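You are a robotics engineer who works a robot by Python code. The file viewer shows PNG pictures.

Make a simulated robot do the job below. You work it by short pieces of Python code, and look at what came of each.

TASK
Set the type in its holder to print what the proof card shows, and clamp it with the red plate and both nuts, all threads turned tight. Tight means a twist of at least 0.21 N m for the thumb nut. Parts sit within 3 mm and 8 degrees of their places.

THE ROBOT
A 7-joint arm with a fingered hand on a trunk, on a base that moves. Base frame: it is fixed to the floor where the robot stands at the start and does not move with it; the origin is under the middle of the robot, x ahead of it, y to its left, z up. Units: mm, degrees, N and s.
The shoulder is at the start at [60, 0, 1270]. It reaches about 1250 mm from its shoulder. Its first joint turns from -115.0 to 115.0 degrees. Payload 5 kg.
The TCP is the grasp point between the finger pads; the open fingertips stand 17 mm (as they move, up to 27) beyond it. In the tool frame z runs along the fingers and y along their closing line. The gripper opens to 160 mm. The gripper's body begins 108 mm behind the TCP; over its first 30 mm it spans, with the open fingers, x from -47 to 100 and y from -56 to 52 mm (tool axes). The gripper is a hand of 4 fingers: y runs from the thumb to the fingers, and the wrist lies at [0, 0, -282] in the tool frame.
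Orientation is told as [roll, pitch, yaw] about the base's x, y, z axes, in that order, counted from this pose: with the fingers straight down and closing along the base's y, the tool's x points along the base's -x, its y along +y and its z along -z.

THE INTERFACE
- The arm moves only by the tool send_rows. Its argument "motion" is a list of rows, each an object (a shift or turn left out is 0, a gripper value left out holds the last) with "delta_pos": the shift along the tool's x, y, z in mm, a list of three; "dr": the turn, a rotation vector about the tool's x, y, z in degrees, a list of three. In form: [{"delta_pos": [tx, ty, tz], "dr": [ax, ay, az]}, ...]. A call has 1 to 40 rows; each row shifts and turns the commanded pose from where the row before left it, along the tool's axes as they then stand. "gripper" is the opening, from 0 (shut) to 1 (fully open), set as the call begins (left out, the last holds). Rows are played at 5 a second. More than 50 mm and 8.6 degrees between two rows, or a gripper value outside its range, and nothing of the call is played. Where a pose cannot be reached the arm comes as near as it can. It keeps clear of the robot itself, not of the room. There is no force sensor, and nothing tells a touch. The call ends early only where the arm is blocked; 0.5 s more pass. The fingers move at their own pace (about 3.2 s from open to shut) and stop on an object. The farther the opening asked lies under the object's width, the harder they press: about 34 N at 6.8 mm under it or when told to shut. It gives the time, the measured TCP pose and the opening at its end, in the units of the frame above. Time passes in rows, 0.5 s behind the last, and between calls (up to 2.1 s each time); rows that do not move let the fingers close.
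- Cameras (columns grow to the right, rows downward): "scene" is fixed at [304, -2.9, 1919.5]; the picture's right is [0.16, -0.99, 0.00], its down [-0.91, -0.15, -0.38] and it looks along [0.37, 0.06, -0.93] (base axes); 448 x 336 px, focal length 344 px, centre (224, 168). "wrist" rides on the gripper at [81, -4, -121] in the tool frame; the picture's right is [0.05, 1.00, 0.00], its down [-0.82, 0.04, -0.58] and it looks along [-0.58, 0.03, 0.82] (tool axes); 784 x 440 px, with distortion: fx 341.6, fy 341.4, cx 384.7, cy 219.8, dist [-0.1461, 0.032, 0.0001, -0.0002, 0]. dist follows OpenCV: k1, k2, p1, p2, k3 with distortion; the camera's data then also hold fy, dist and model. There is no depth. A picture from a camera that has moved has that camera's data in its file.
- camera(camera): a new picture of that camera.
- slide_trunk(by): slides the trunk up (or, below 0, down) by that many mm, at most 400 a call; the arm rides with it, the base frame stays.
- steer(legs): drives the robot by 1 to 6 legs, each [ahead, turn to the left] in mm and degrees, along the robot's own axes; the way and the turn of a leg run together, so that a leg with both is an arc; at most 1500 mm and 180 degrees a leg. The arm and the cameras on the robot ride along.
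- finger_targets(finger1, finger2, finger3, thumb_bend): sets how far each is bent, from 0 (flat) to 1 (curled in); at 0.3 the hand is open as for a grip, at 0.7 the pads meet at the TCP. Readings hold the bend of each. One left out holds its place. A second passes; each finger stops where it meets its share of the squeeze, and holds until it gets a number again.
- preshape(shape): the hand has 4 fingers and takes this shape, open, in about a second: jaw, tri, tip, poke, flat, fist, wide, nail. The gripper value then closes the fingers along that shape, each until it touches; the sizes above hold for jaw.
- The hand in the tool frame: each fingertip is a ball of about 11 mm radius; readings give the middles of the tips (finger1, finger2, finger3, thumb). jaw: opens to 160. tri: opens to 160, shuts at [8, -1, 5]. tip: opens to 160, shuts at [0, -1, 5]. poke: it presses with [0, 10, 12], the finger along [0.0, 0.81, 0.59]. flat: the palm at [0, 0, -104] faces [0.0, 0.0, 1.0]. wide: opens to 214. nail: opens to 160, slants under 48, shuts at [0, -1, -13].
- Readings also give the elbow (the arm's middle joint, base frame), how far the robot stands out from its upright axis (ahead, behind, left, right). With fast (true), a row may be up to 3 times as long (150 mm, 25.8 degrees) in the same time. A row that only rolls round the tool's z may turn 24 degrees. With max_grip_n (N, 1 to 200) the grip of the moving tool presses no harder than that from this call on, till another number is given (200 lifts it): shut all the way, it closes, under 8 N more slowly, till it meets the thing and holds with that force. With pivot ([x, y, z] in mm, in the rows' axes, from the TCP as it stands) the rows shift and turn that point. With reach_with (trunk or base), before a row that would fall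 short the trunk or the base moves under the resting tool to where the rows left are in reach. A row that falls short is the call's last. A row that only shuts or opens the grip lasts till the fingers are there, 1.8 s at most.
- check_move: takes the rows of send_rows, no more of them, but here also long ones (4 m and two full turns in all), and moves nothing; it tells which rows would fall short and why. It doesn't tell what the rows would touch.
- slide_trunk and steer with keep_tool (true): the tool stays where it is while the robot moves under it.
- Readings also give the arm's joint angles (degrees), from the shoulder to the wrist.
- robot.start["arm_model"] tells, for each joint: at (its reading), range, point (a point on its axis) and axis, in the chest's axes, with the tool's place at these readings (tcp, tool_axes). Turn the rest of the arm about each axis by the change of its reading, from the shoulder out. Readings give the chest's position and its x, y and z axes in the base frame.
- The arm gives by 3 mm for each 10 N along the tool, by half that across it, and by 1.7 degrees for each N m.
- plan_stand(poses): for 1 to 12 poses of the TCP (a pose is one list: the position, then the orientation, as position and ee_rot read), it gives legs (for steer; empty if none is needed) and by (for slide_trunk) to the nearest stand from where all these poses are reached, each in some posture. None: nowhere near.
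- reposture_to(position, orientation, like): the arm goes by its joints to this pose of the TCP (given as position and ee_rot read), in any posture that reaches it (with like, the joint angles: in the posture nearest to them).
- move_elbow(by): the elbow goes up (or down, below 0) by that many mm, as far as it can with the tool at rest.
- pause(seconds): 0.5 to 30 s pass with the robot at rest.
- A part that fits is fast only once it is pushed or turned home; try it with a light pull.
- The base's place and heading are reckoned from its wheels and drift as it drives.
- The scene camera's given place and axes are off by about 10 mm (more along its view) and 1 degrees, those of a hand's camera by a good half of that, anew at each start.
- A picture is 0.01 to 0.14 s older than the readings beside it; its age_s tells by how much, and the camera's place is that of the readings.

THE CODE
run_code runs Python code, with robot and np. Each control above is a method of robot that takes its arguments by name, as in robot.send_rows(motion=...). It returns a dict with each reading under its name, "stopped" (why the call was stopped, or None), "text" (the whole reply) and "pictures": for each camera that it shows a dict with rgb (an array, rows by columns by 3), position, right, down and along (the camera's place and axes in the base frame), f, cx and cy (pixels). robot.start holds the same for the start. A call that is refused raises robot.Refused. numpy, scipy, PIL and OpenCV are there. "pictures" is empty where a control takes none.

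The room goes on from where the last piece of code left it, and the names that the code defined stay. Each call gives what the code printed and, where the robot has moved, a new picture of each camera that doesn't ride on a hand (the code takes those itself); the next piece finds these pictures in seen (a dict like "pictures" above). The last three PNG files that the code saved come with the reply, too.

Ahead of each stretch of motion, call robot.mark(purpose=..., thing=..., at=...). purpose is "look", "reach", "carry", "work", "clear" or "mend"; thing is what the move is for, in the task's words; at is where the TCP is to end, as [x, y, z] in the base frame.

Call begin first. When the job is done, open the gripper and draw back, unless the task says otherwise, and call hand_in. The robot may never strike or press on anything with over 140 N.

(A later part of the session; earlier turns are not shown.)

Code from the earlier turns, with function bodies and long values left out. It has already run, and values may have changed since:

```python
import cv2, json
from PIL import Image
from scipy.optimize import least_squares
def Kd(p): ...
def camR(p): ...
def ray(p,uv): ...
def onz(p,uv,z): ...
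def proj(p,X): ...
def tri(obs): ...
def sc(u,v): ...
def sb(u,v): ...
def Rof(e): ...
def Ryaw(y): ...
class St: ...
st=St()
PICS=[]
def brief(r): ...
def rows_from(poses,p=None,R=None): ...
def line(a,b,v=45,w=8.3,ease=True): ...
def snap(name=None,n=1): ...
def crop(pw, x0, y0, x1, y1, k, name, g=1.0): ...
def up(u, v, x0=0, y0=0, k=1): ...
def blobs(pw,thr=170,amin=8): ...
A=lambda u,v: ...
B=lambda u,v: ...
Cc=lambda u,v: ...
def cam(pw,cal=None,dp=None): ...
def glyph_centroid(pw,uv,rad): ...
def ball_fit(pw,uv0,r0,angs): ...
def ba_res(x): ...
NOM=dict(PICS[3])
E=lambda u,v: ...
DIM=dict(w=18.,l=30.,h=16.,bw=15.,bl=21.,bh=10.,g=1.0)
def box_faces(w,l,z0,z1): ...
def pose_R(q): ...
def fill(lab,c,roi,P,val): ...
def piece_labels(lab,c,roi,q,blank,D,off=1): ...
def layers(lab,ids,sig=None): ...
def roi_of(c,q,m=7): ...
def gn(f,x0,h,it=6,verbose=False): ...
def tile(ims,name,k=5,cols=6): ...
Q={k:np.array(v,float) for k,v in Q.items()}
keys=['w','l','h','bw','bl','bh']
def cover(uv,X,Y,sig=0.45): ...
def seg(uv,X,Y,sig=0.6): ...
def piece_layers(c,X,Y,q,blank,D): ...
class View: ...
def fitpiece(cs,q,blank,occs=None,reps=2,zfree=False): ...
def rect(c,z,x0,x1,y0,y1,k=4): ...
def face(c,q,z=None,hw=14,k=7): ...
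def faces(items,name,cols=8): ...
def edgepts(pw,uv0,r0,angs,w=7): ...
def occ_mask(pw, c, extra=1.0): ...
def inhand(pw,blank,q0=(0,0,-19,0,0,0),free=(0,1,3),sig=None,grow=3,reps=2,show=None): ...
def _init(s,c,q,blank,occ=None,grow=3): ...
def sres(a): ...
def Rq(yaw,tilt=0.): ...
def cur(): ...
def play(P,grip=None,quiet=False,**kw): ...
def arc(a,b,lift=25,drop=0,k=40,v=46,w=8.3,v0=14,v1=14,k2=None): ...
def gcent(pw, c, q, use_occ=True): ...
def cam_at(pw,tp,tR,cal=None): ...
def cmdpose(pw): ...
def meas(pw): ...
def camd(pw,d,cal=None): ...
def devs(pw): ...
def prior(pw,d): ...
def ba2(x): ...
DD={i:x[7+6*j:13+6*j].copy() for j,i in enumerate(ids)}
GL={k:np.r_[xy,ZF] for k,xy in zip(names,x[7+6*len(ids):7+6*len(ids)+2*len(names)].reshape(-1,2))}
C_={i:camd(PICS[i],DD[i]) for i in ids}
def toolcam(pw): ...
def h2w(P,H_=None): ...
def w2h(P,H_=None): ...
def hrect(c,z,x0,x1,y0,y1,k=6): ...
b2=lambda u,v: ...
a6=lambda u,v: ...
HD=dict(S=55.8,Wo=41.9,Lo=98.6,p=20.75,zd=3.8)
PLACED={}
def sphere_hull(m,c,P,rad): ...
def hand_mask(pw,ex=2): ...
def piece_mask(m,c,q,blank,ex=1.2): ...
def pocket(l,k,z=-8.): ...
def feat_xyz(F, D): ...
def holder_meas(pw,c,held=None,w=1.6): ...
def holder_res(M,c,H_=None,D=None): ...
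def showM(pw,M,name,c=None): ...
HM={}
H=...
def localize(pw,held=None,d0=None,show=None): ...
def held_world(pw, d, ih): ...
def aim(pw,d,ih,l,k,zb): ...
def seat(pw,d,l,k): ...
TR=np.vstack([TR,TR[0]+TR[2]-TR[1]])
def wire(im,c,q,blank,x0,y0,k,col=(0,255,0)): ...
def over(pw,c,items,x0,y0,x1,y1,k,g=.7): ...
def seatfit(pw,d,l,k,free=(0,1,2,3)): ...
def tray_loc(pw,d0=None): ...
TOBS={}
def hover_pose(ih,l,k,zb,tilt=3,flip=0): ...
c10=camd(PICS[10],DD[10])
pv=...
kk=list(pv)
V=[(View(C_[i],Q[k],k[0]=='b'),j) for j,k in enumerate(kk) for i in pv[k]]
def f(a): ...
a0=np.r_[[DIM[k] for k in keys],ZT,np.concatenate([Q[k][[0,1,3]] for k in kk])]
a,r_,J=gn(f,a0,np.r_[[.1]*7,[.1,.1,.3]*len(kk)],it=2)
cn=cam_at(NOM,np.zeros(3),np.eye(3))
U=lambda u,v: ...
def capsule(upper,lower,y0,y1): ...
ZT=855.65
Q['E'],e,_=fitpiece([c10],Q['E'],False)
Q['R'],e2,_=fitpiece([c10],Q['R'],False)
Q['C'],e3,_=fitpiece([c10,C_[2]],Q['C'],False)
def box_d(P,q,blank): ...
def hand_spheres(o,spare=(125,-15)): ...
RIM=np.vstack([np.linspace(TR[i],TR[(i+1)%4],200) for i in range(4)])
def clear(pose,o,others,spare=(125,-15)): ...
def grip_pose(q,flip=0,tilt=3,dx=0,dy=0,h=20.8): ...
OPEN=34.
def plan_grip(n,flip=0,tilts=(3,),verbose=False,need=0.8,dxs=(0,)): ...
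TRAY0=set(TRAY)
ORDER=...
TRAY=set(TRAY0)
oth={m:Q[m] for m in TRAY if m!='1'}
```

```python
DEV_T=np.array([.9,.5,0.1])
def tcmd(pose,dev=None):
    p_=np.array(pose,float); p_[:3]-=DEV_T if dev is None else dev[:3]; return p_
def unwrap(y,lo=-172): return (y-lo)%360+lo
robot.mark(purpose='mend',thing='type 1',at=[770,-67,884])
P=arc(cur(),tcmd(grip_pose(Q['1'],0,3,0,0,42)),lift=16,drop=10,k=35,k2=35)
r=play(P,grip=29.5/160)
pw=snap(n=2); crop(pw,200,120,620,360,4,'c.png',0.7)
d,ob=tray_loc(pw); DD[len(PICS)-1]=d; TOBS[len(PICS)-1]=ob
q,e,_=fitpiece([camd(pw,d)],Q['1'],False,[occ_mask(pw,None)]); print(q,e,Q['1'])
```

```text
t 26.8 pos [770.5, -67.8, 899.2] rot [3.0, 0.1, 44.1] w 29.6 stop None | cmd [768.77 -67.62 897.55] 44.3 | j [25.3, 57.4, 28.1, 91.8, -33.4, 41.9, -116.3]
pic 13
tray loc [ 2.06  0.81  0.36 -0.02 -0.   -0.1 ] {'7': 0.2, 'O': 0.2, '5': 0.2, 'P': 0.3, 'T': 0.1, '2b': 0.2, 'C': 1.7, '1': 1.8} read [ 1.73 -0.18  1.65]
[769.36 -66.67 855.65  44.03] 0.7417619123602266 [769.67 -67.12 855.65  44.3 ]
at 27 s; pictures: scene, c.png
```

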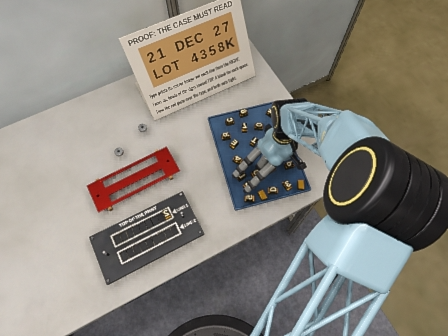

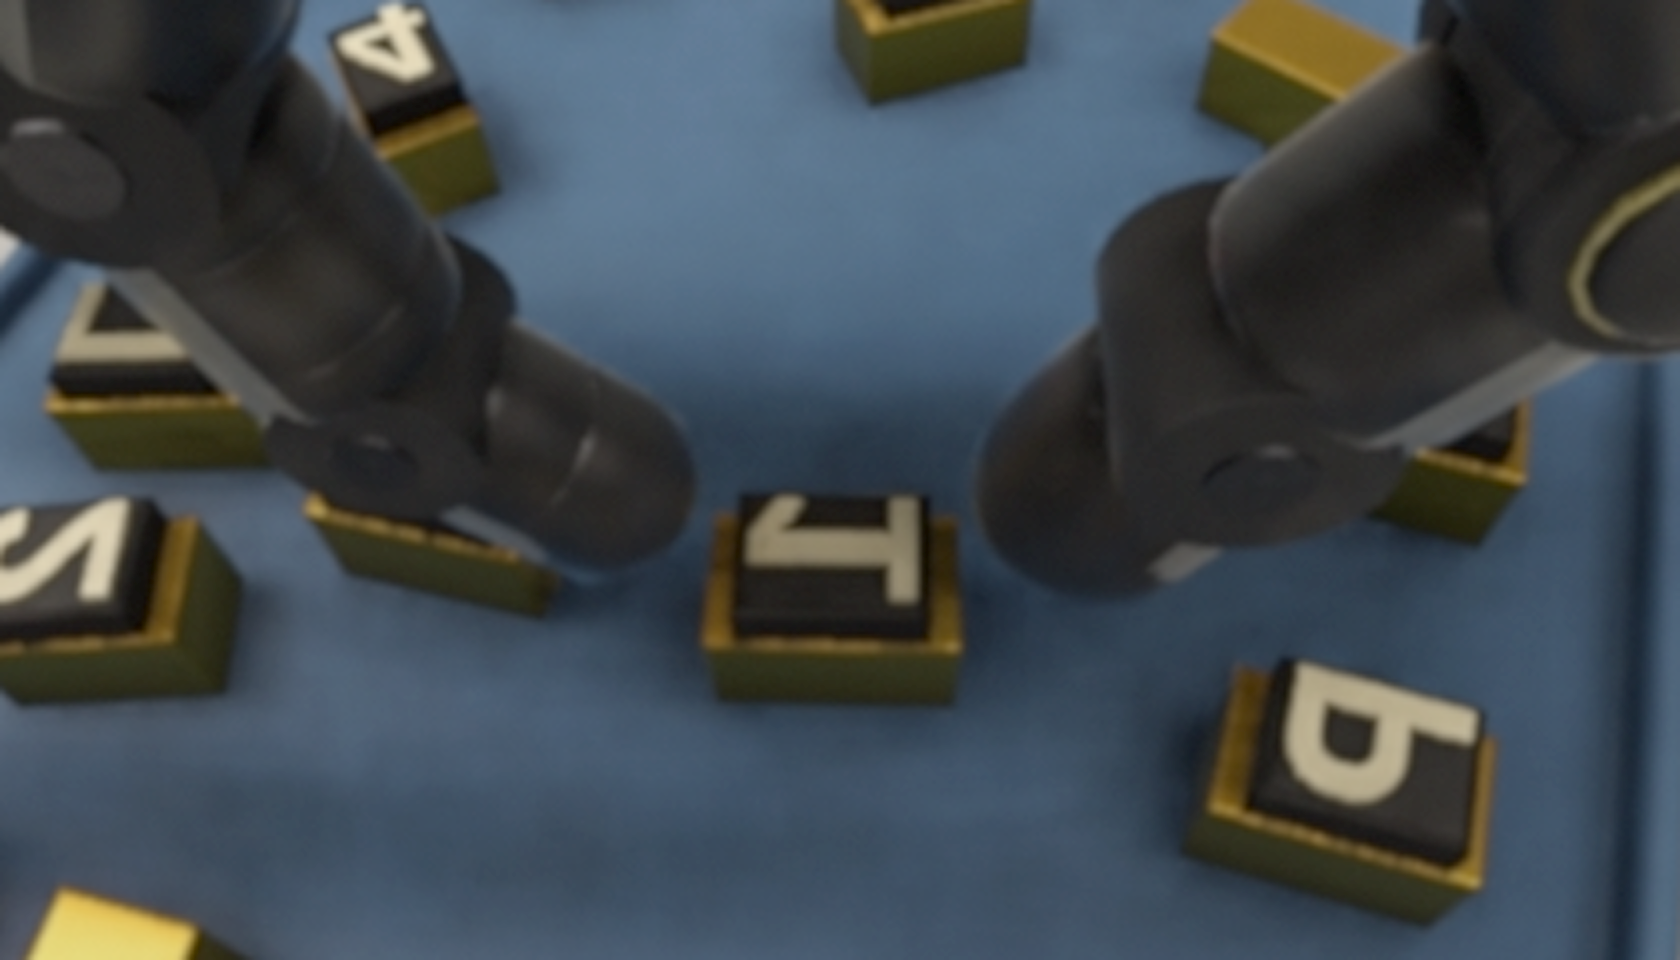

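```python
Q['1']=q; del GL['C']
dv=np.array([1.4,.8,.2])
a1=tcmd(grip_pose(q,0,3,0,0,28),dv); a2=tcmd(grip_pose(q,0,3,1.5,-11.3,28),dv)
r=play(line(cur(),a1,v=9,ease=False)+[a1]+line(a1,a2,v=4,ease=False))
pw=snap(n=2); crop(pw,200,120,620,360,4,'c.png',0.7)
GL.pop('1')
d,ob=tray_loc(pw); DD[len(PICS)-1]=d; TOBS[len(PICS)-1]=ob
q0=q.copy(); q0[:3]+=pose_R(q)@[0.8,-9.7,0]
q,e,_=fitpiece([camd(pw,d)],q0,False,[occ_mask(pw,None)],reps=3); print(q,e,q0)
Q['1']=q; print(plan_grip('1',0,(3,6),dxs=(0,1,2)))
```

```text
t 28.4 pos [777.8, -73.6, 883.6] rot [3.2, 0.0, 44.3] w 29.8 stop None | cmd [776.89 -74.56 883.45] 44.03 | j [25.3, 59.3, 27.8, 89.8, -33.6, 42.1, -117.1]
pic 14
tray loc [ 1.11  1.04 -0.05  0.06  0.14  0.23] {'7': 0.1, 'O': 0.1, 'P': 0.1, 'T': 0.1, '2b': 0.0} read [0.91 0.96 0.15]
[775.19 -71.41 855.65  42.45] 0.7200908032168878 [776.68 -73.09 855.65  44.03]
(np.float64(8.05), 3, np.float64(21.5), 2, np.float64(-2.5), (0.4, 'G'))
at 28 s; pictures: scene, c.png
```

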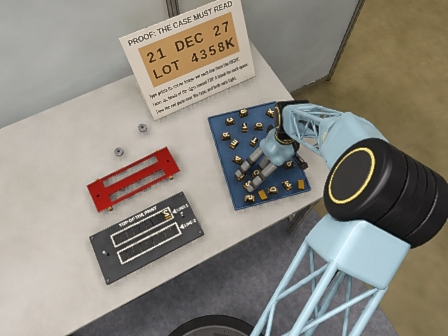

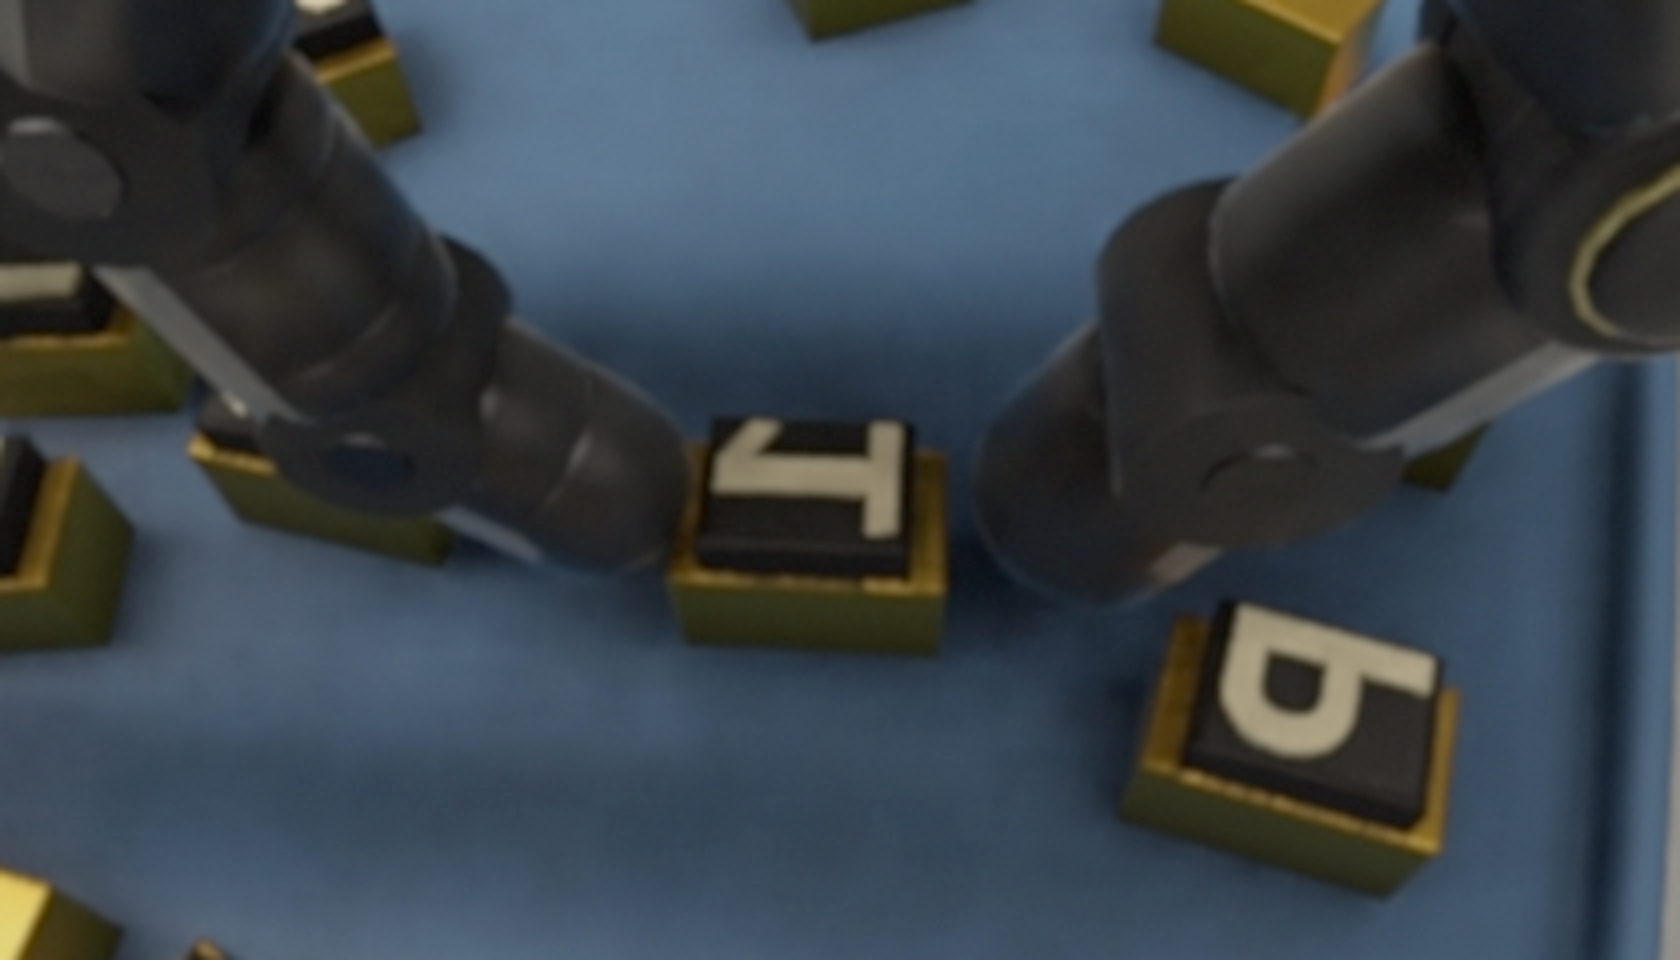

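```python
def spare_clear(pose,others):
    out=[]
    for y_,z_,up_ in((125,-15,0),(116,-7,0),(112,-4,4),(95,4.7,25)):
        P=np.array([[30,y_,z_],[-30,y_,z_]])@Rq(pose[3],pose[4]).T+pose[:3]+[0,0,up_]
        out.append(min((round(float(box_d(P,q,n[0]=='b').min()-10.6),1),n) for n,q in others.items()))
    return out
oth={m:Q[m] for m in TRAY if m!='1'}
gp=grip_pose(q,0,3,0.5,-1.8,21.2); gp[3]+=1
print(clear(gp,34,oth),spare_clear(gp,oth))
r=play(line(cur(),tcmd(gp,d),v=4,ease=False),grip=34/160)
r=play([cur()],grip=0.08,max_grip_n=10); print(r['bend'],r['fingertips'])
pw=snap(n=1); GRIP=pw; crop(pw,280,160,540,330,5,'b.png',0.7)
a1=cur(); a1[2]+=14
robot.mark(purpose='carry',thing='type 1',at=[543,252,892])
r=play(line(cur(),a1,v=7,ease=False)); print(r['bend'],r['fingertips'])
pw=snap(n=2); crop(pw,280,160,540,330,5,'c.png',0.7)
d,ob=tray_loc(GRIP,d); zb=ZT-camd(GRIP,d)['Tp'][2]
ih=inhand(GRIP,False,q0=(0,0,zb,0,0,0))[0]; print(ih); print(inhand(pw,False,q0=ih)); print(inhand(pw,False,q0=ih,free=range(6),sig=[5,5,1,5,5,5]))
```

```text
[(-0.3, 'P'), (-0.0, 'G'), (8.9, 'L'), (37.7, 'rim')] [(8.9, 'L'), (-0.5, 'L'), (0.3, 'L'), (11.7, 'L')]
t 29.3 pos [776.8, -72.5, 877.1] rot [3.2, 0.1, 43.7] w 34.0 stop None | cmd [775.66 -73.44 876.9 ] 43.45 | j [25.0, 59.7, 27.4, 89.8, -33.7, 41.5, -116.4]
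t 30.6 pos [776.4, -72.0, 878.2] rot [3.3, 0.1, 43.8] w 25.2 stop None | cmd [775.66 -73.44 876.9 ] 43.45 | j [25.1, 59.7, 27.5, 89.8, -33.6, 41.6, -116.5]
[0.15, 0.64, 0.11, 0.63] [[29.9, 109.3, -3.9], [-0.2, 23.5, 5.6], [-29.9, 114.2, -5.8], [-0.1, -25.3, 4.0]]
pic 15
t 31.5 pos [774.8, -72.5, 890.9] rot [3.0, -0.1, 43.3] w 25.1 stop None | cmd [775.66 -73.44 890.9 ] 43.45 | j [25.4, 58.2, 27.8, 90.7, -33.3, 41.7, -116.1]
[0.27, 0.64, 0.24, 0.63] [[30.2, 94.7, 4.2], [-0.2, 23.5, 5.6], [-29.6, 98.5, 3.6], [-0.1, -25.3, 4.0]]
pic 16
tray loc [0.84 1.37 0.48 0.21 0.18 0.32] {'7': 0.1, 'O': 0.1, 'T': 0.1} read [0.74 1.44 1.3 ]
[ -0.31   0.32 -21.73  -1.33   0.     0.  ]
(array([ -0.25,   0.46, -21.73,  -1.31,   0.  ,   0.  ]), np.float64(0.6407749374160432))
(array([  0.13,   0.87, -21.65,  -0.62,   1.2 ,  -1.15]), np.float64(0.6366799608664531))
at 31 s; pictures: scene, b.png, c.png
```

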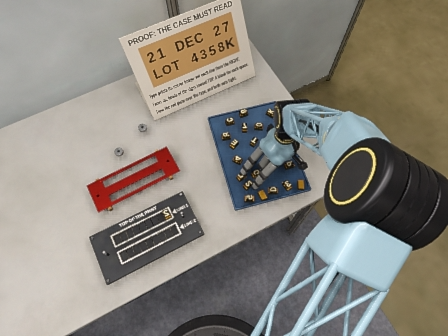

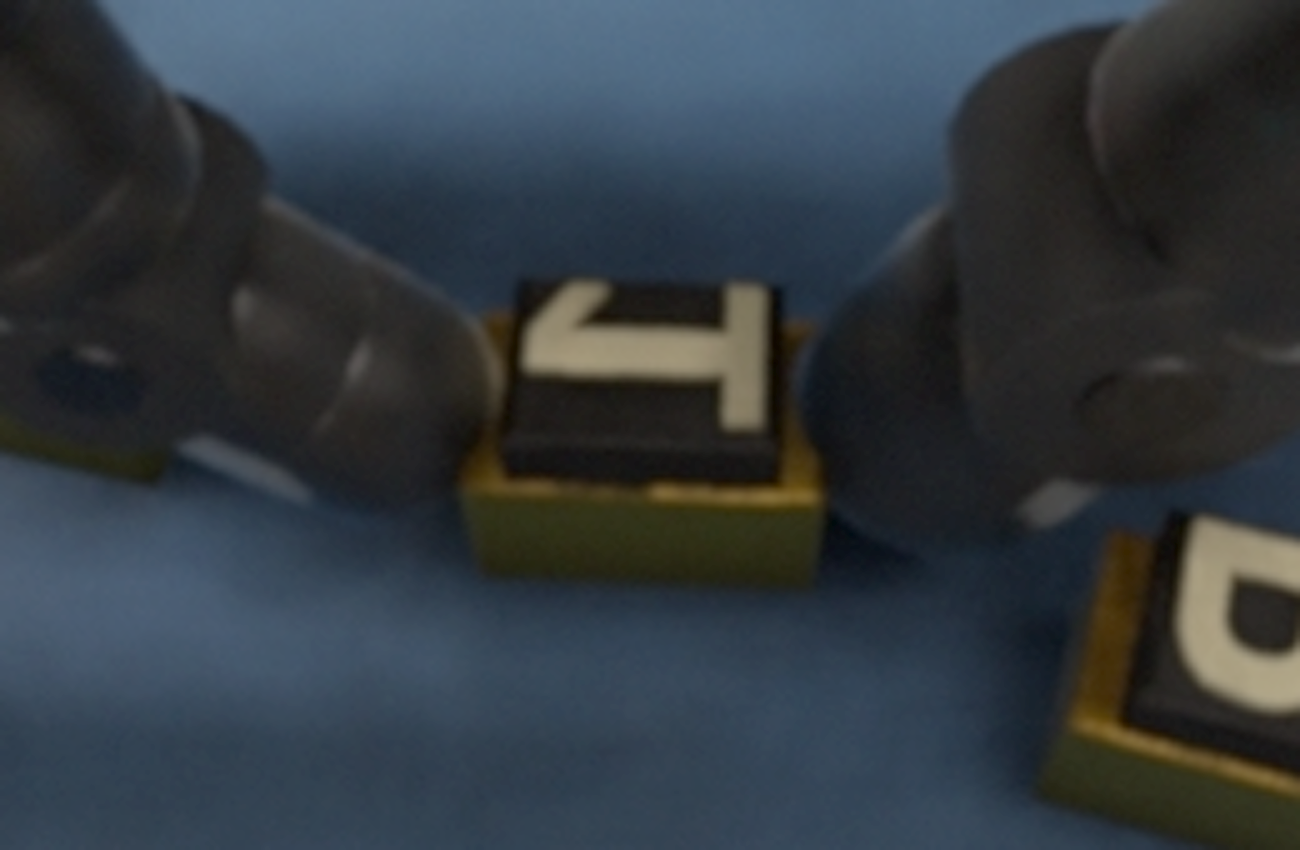

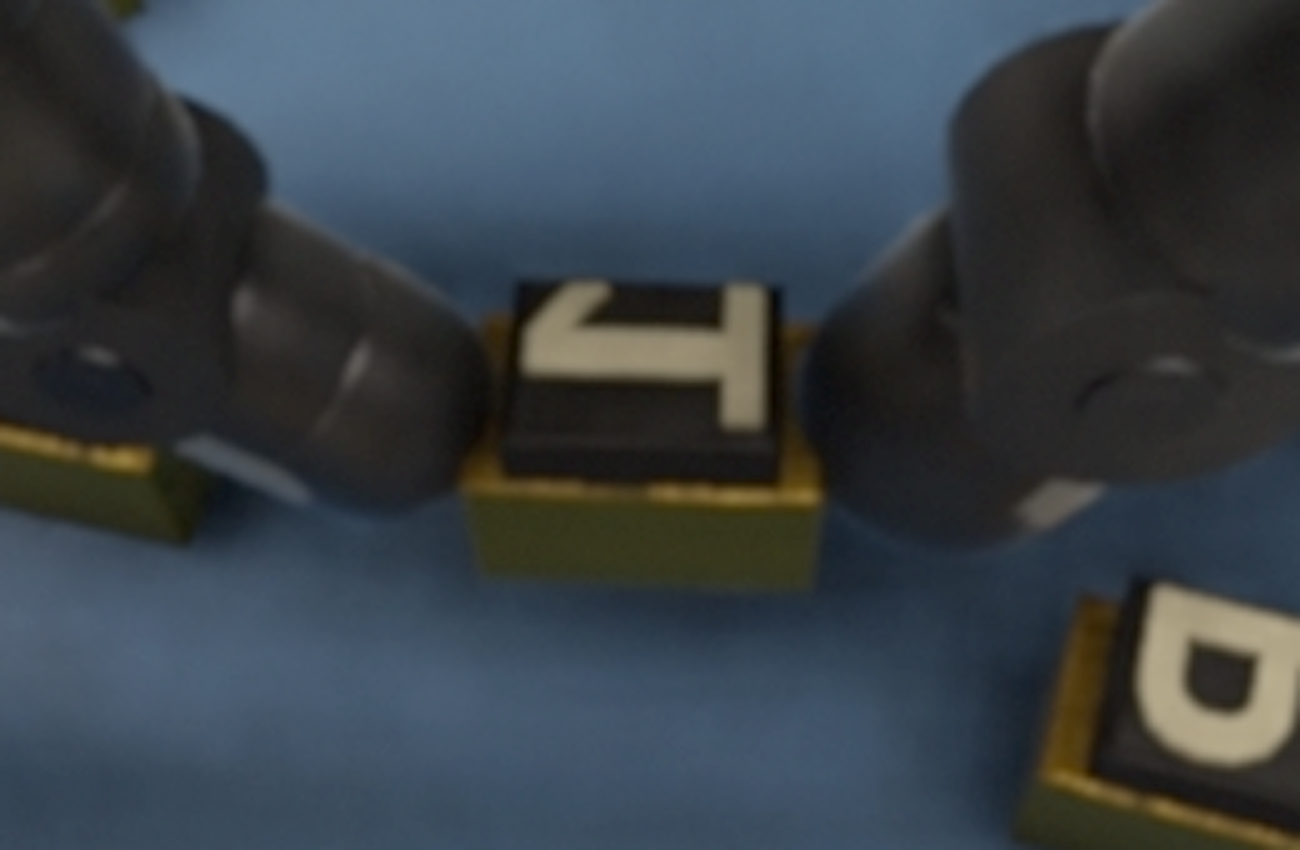

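```python
ih=inhand(pw,False,q0=ih)[0]; TRAY.discard('1')
DEV_H=np.array([0.8,0.8,0.6])
tg=hover_pose(ih,1,2,875.5)
P=arc(cur(),tg,lift=14,drop=20,k=30,k2=35,v0=20,v1=9); print(len(P),np.array(P)[:,2])
r=play(P); print(r['bend'],r['fingertips'])
pw=snap(n=2); crop(pw,250,160,620,440,4,'c.png',0.7)
d,M=localize(pw,(ih,False)); DD[len(PICS)-1]=d; HM[len(PICS)-1]=M
print(ih); print(inhand(pw,False,q0=ih,grow=-1,show='a.png')); aim(pw,d,ih,1,2,868)
```

```text
14 [907.97 917.3  923.51 928.1  931.55 934.03 935.61 936.25 935.83 934.07 930.4  923.19 907.47 896.63]
t 34.8 pos [543.7, 251.8, 898.9] rot [3.0, 0.0, -50.4] w 25.0 stop None | cmd [543.18 251.62 896.63] -50.59 | j [-26.5, 42.1, 0.8, 122.4, 0.5, 12.6, -13.1]
[0.27, 0.64, 0.24, 0.64] [[30.2, 94.7, 4.2], [-0.2, 23.5, 5.6], [-29.6, 98.5, 3.6], [-0.1, -25.3, 4.0]]
pic 17
loc [ 0.58 -0.61  1.35 -0.02  0.01  0.26] sd [0.07 0.1  0.15] n [99, 1, 40] mad 0.1 read [0.52 0.18 2.27] cam [1.19 1.31 1.21]
[ -0.25   0.46 -21.73  -1.31   0.     0.  ]
(array([ -0.38,   0.8 , -21.73,  -1.5 ,   0.  ,   0.  ]), np.float64(0.8860450854216346))
piece at [543.95 251.49 876.25] err(holder axes) [ 0.57 -1.05] yaw err 0.26 lean [-0.01  0.02]
at 35 s; pictures: scene, c.png, a.png
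```

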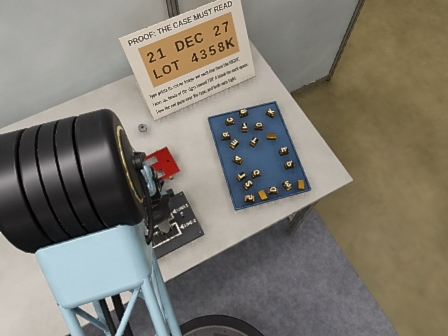

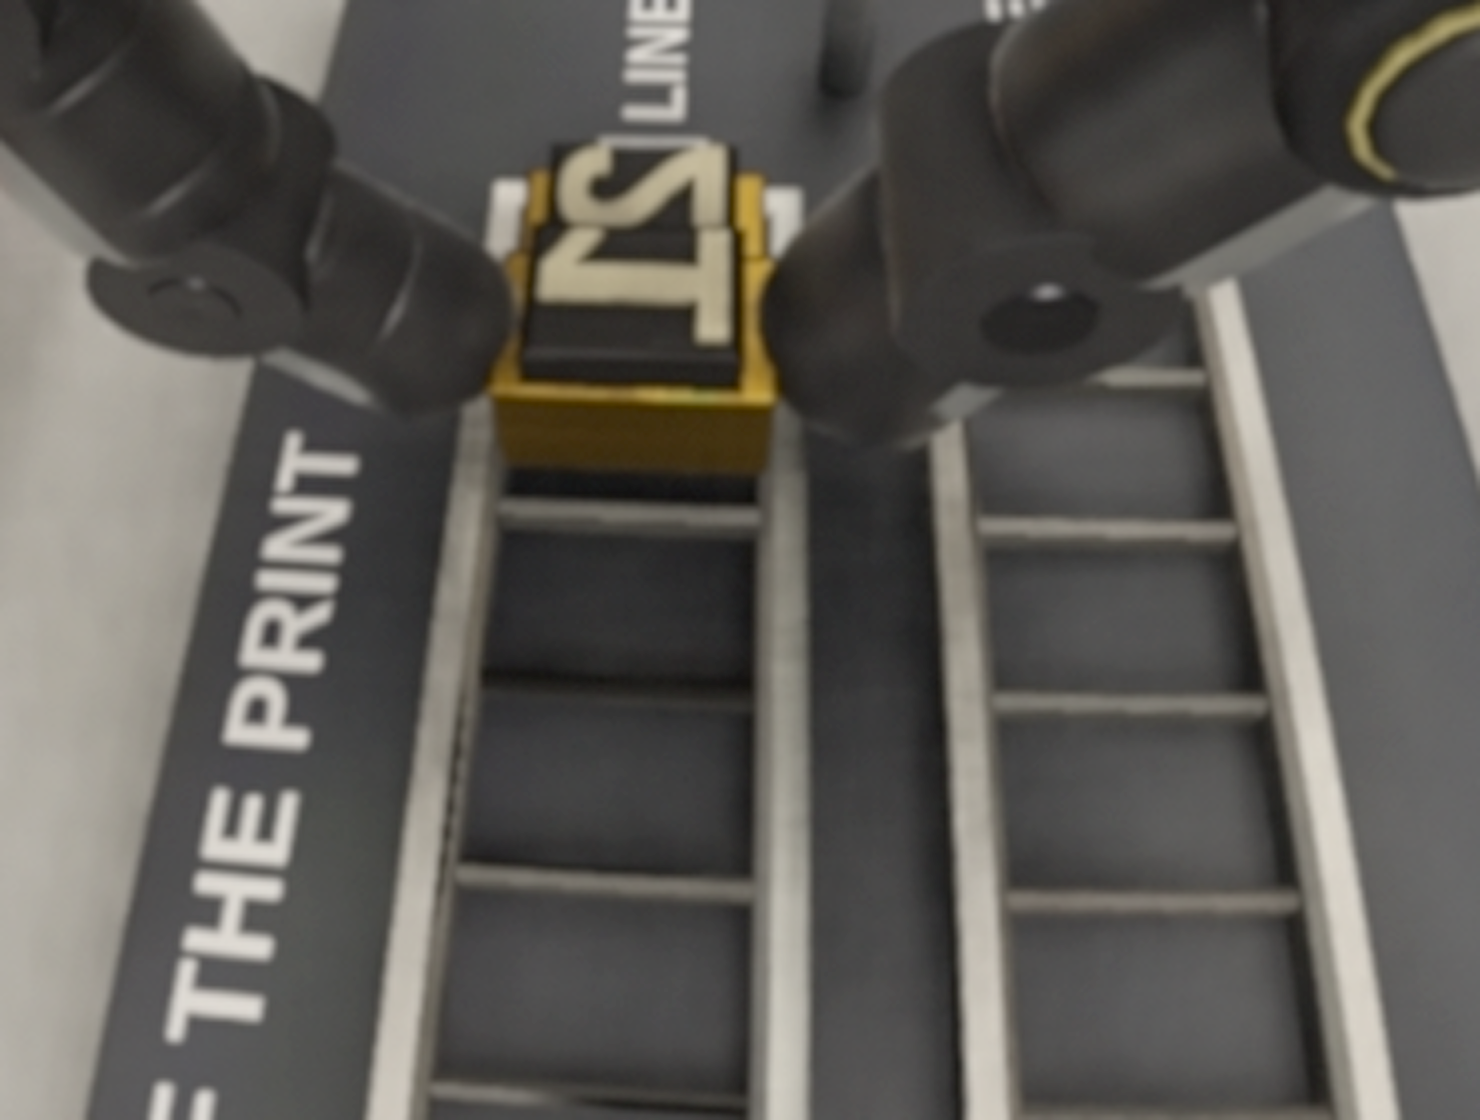

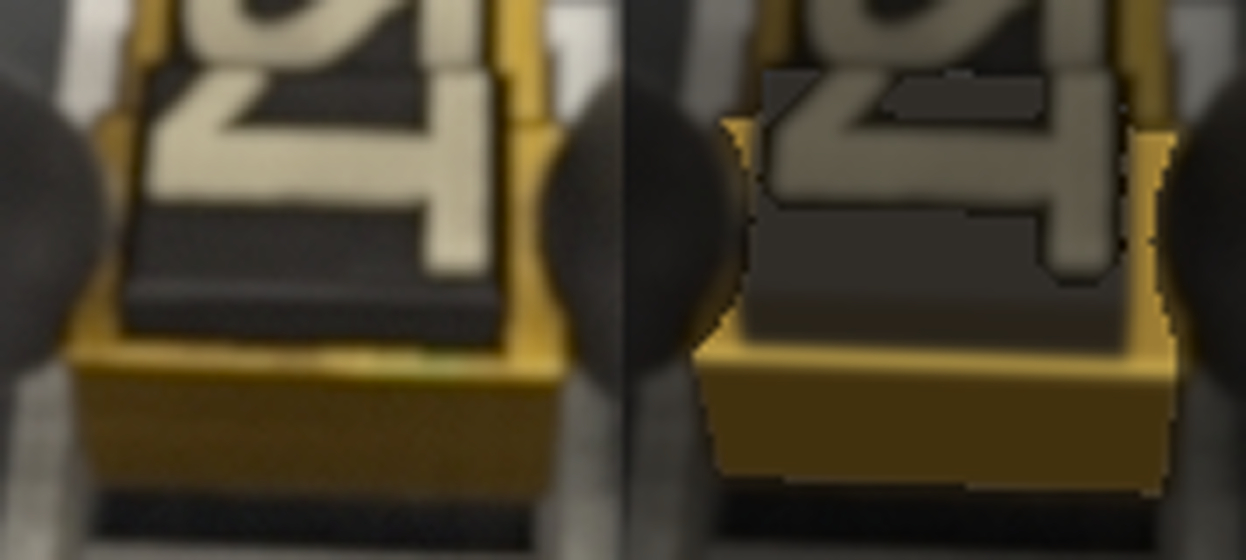

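```python
ih=inhand(pw,False,q0=ih,grow=-1)[0]
def perr(pw,d,ih,l,k):
    X,Rp=held_world(pw,d,ih); T=pocket(l,k); e=(X-T[:3])@pose_R(H); return np.r_[e[:2],X[2]]
r=play(line(cur(),aim(pw,d,ih,1,2,869.6),v=3.5,ease=False))
pw=snap(n=1); crop(pw,280,160,540,360,5,'a.png',0.7)
d,M=localize(pw,(ih,False)); DD[len(PICS)-1]=d; HM[len(PICS)-1]=M; ih2=inhand(pw,False,q0=ih,grow=-1)[0]; e=perr(pw,d,ih2,1,2); print(ih2,e)
if abs(e[0])<.8 and abs(e[1])<1.3:
    robot.mark(purpose='clear',thing='type 1',at=[float(v) for v in st.p])
    r=play([cur()],grip=34/160); PLACED[(1,2)]='1'
    pw=snap(n=2); d,M=localize(pw); DD[len(PICS)-1]=d; HM[len(PICS)-1]=M
    print(seatfit(pw,d,1,2)[1],seatfit(pw,d,1,2,(0,1,3))[1])
    Image.fromarray(over(pw,camd(pw,d),[(pocket(*k),v[0]=='b') for k,v in PLACED.items()],300,170,520,330,6)).save('b.png')
```

```text
piece at [544.12 251.81 876.25] err(holder axes) [ 0.43 -0.72] yaw err 0.07 lean [-0.01  0.02]
t 35.7 pos [546.1, 253.2, 890.9] rot [2.9, 0.0, -50.9] w 25.0 stop None | cmd [543.48 252.4  889.98] -50.66 | j [-26.7, 43.0, 0.7, 122.0, 0.8, 12.1, -12.7]
pic 18
loc [ 0.83  0.11  0.76 -0.06  0.06 -0.15] sd [0.06 0.09 0.15] n [95, 1, 34] mad 0.11 read [2.62 0.8  0.92] cam [1.56 0.34 1.66]
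[ -0.38   0.71 -21.73  -1.38   0.     0.  ] [ -0.4    0.53 869.01]
t 37.2 pos [545.5, 253.4, 891.4] rot [2.9, 0.0, -50.8] w 32.5 stop None | cmd [543.48 252.4  889.98] -50.66 | j [-26.7, 42.9, 0.7, 122.0, 0.7, 12.1, -12.7]
pic 19
loc [ 1.05  0.35  1.29 -0.01 -0.04 -0.1 ] sd [0.06 0.08 0.16] n [99, 0, 34] mad 0.09 read [2.02 1.   1.42] cam [1.4  0.58 2.37]
[ 1.17  0.63  0.24 -0.16  0.    0.    1.26] [ 1.3   0.64  0.   -0.13  0.    0.    1.25]
at 37 s; pictures: scene, a.png, b.png
```

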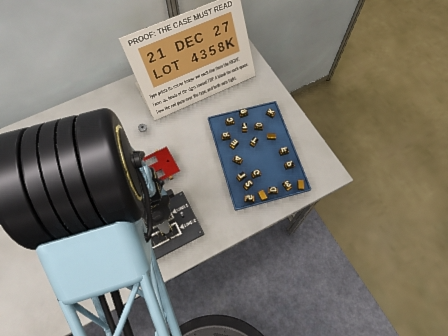

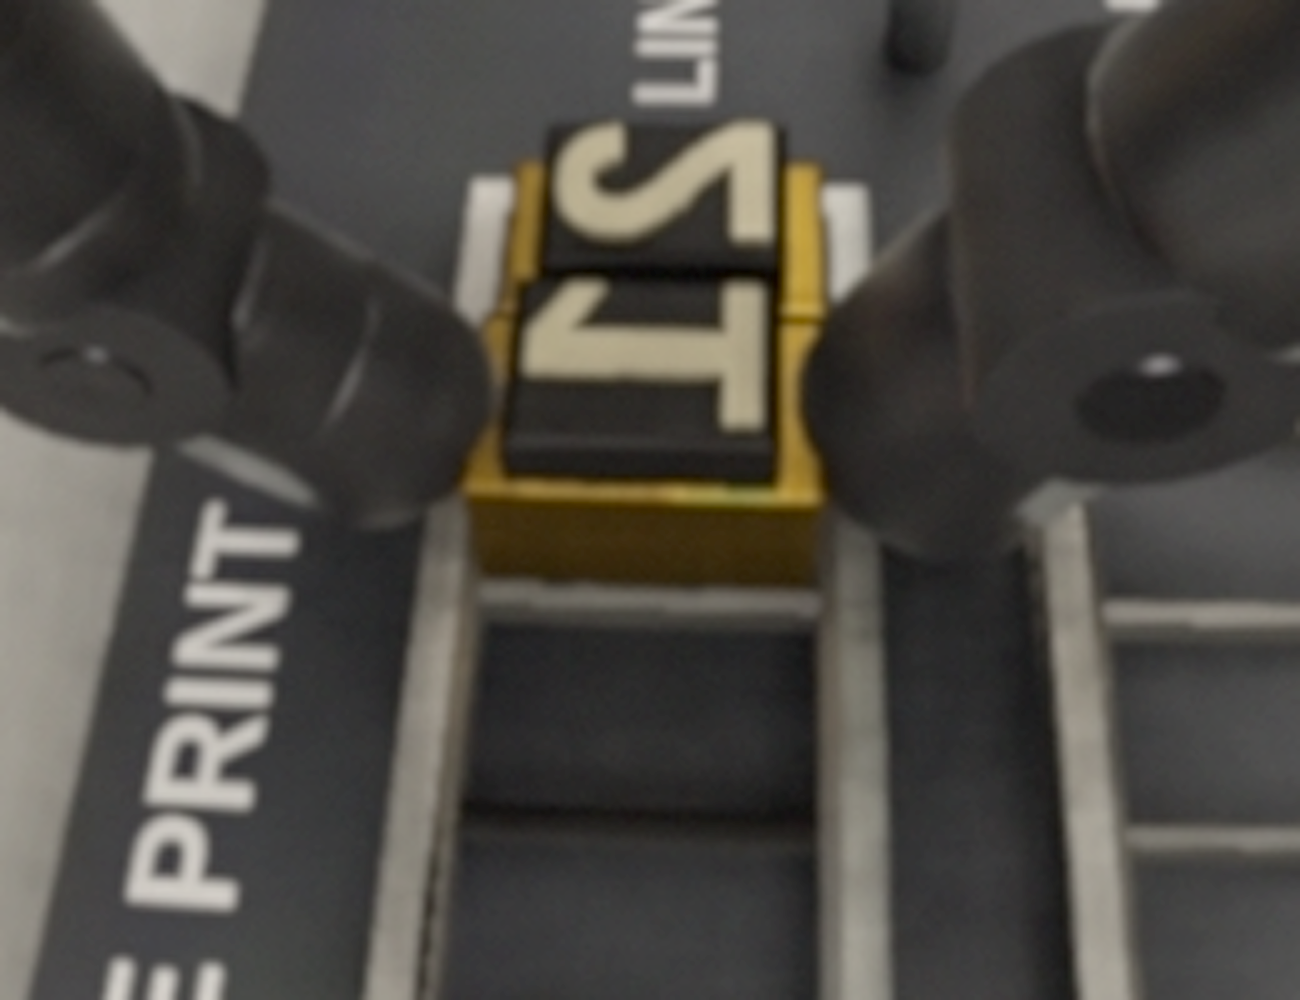

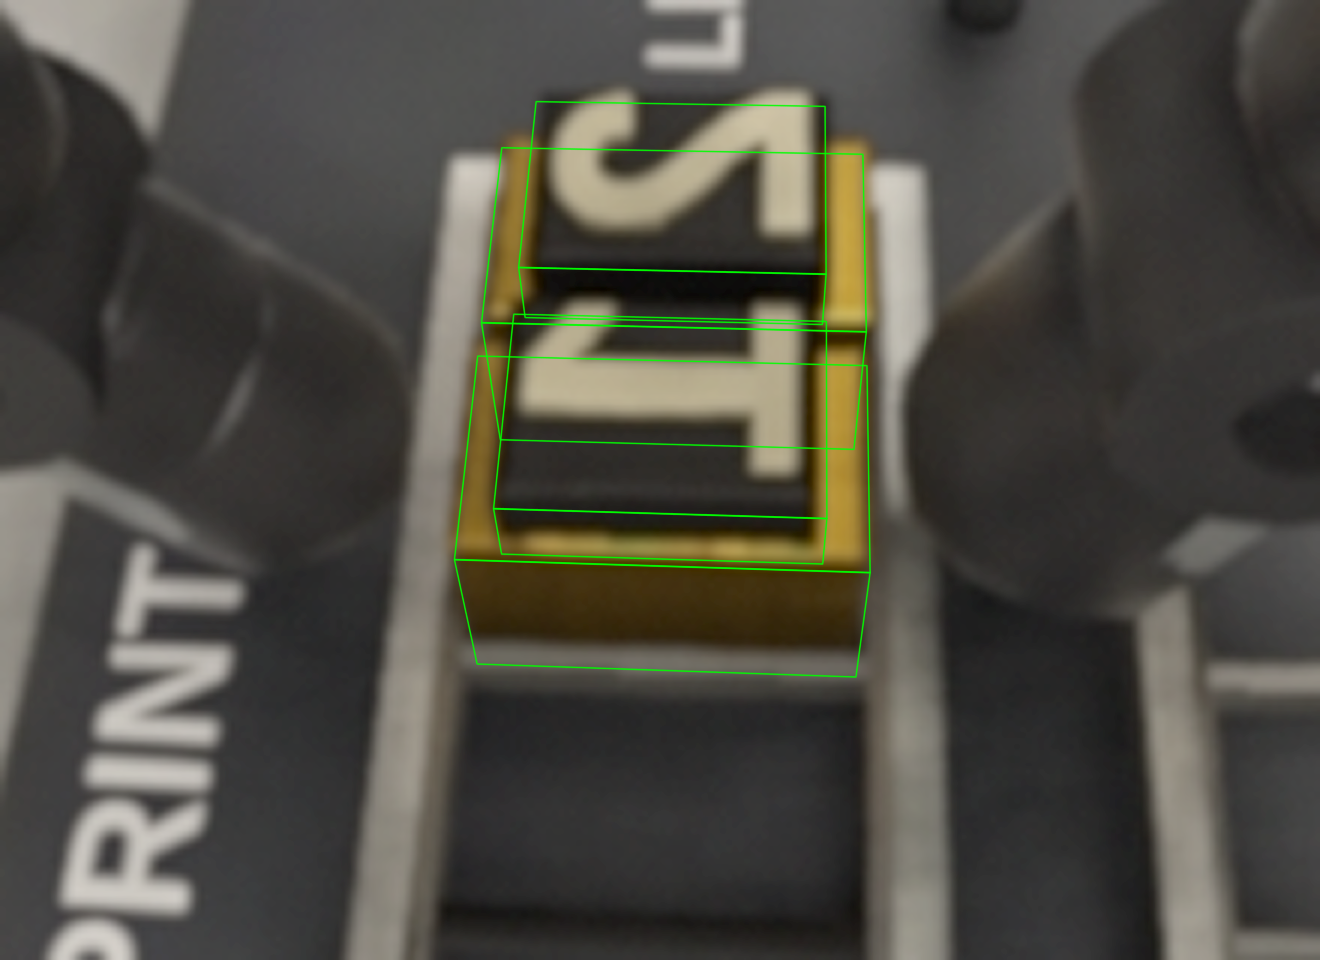

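```python
C_.update({i:camd(PICS[i],DD[i]) for i in DD})
def sweep(i,j,x0,x1,y0,y1,zs):
    best=[]
    for z in zs:
        a_=hrect(C_[i],z,x0,x1,y0,y1,4).astype(np.float32).mean(2); b_=hrect(C_[j],z,x0,x1,y0,y1,4).astype(np.float32).mean(2)
        a_=a_-cv2.GaussianBlur(a_,(0,0),10); b_=b_-cv2.GaussianBlur(b_,(0,0),10)
        best.append((a_*b_).sum()/np.sqrt((a_*a_).sum()*(b_*b_).sum()))
    k=int(np.argmax(best)); return round(zs[k]+H[2],2),round(best[k],3)
zs=np.arange(-14,0,.1)
print('PRINT',[sweep(i,j,20,62,58,74,zs) for i,j in((6,19),(9,19),(7,12),(6,9),(8,18))])
print('LINE1',[sweep(i,j,132,156,21,35,zs) for i,j in((2,9),(2,19),(0,9),(2,12),(9,19))])
zs=np.arange(10,26,.1)
print('2 face',[sweep(i,j,76,92,18,38,zs) for i,j in((9,19),(9,12),(9,18))])
print('stud',w2h(tri([(C_[7],up(945,299,0,0,2)),(C_[12],up(924,287,0,0,2)),(C_[0],a0(290,842)) if callable(a0) else (C_[0],up(290,842,0,210,6))])[0]))
crop(PICS[19],440,240,640,440,7,'a.png',.6)
```

```text
PRINT [(np.float64(864.41), np.float32(0.986)), (np.float64(864.71), np.float32(0.994)), (np.float64(865.21), np.float32(0.994)), (np.float64(864.31), np.float32(0.987)), (np.float64(864.41), np.float32(0.996))]
LINE1 [(np.float64(864.51), np.float32(0.914)), (np.float64(864.61), np.float32(0.919)), (np.float64(864.61), np.float32(0.76)), (np.float64(864.61), np.float32(0.936)), (np.float64(864.61), np.float32(0.992))]
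2 face [(np.float64(887.91), np.float32(0.931)), (np.float64(888.51), np.float32(0.968)), (np.float64(888.01), np.float32(0.931))]
stud [[123.59   0.94  33.11]]
at 37 s; pictures: a.png
```

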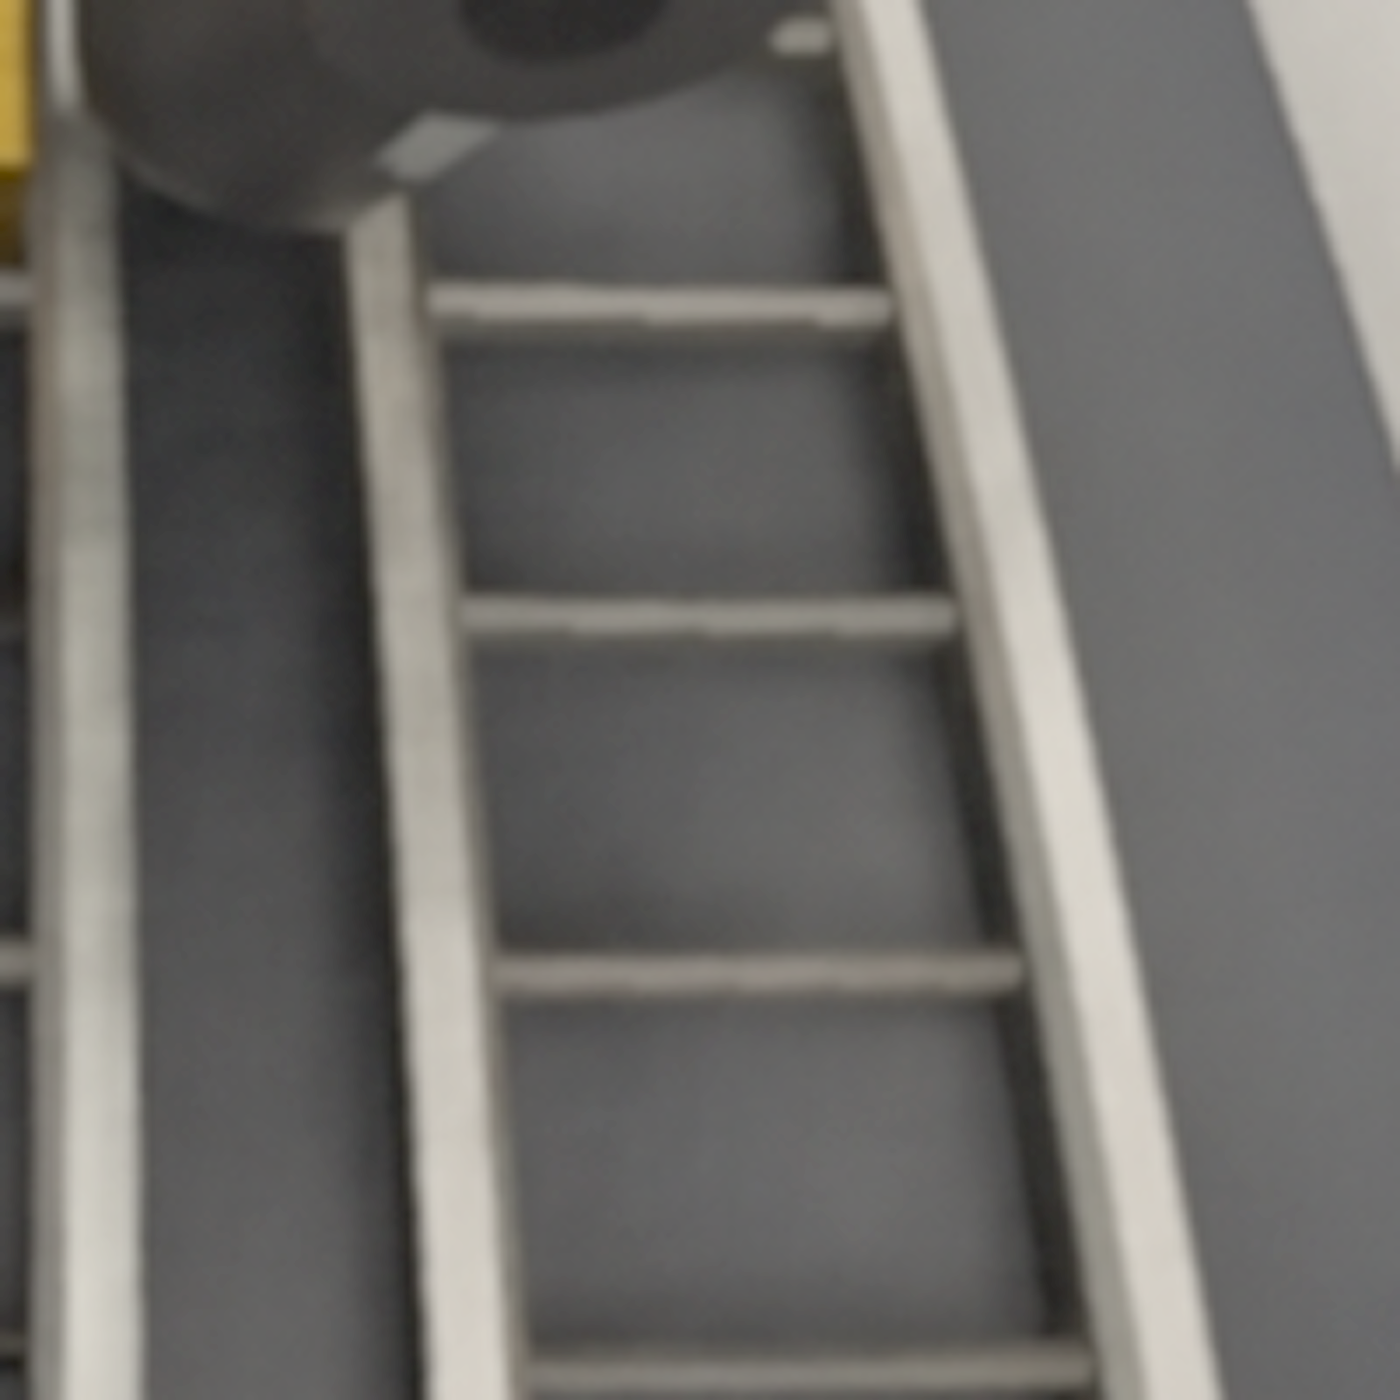

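```python
XOFF=0.75
def pocket(l,k,z=-7.7): return np.r_[h2w([(5-k)*HD['p']+XOFF,HD['S']/2*(1 if l==1 else -1),z])[0],H[3]]
# rim profiles: across the near rim (TR0->TR1) and left rim (TR3->TR0)
def strip(c,A_,B_,s0,s1,z,w=14,k=8):
    e=(B_-A_)[:2]; e/=np.linalg.norm(e); n=np.array([-e[1],e[0]])
    T,S=np.meshgrid(np.arange(-w,w,1/k),np.arange(s0,s1,1/k),indexing='ij')
    P=np.c_[A_[:2]+S.reshape(-1,1)*e+T.reshape(-1,1)*n,np.full(S.size,z)]
    uv=proj(c,P).reshape(*S.shape,2).astype(np.float32); return cv2.remap(c['rgb'],uv[...,0],uv[...,1],cv2.INTER_CUBIC)
ims=[np.hstack([strip(C_[i],TR[0],TR[1],-10,100,z) for z in(858,861)]) for i in(2,10,6,12,0)]
im=np.vstack(ims).copy()
for j in range(5): im[j*224+112,::6]=(255,0,0); im[j*224]=255
Image.fromarray((255*(im/255)**.7).astype(np.uint8)).save('a.png')
crop(PICS[10],70,290,300,440,7,'b.png',.7)
```

```text
at 37 s; pictures: a.png, b.png
```

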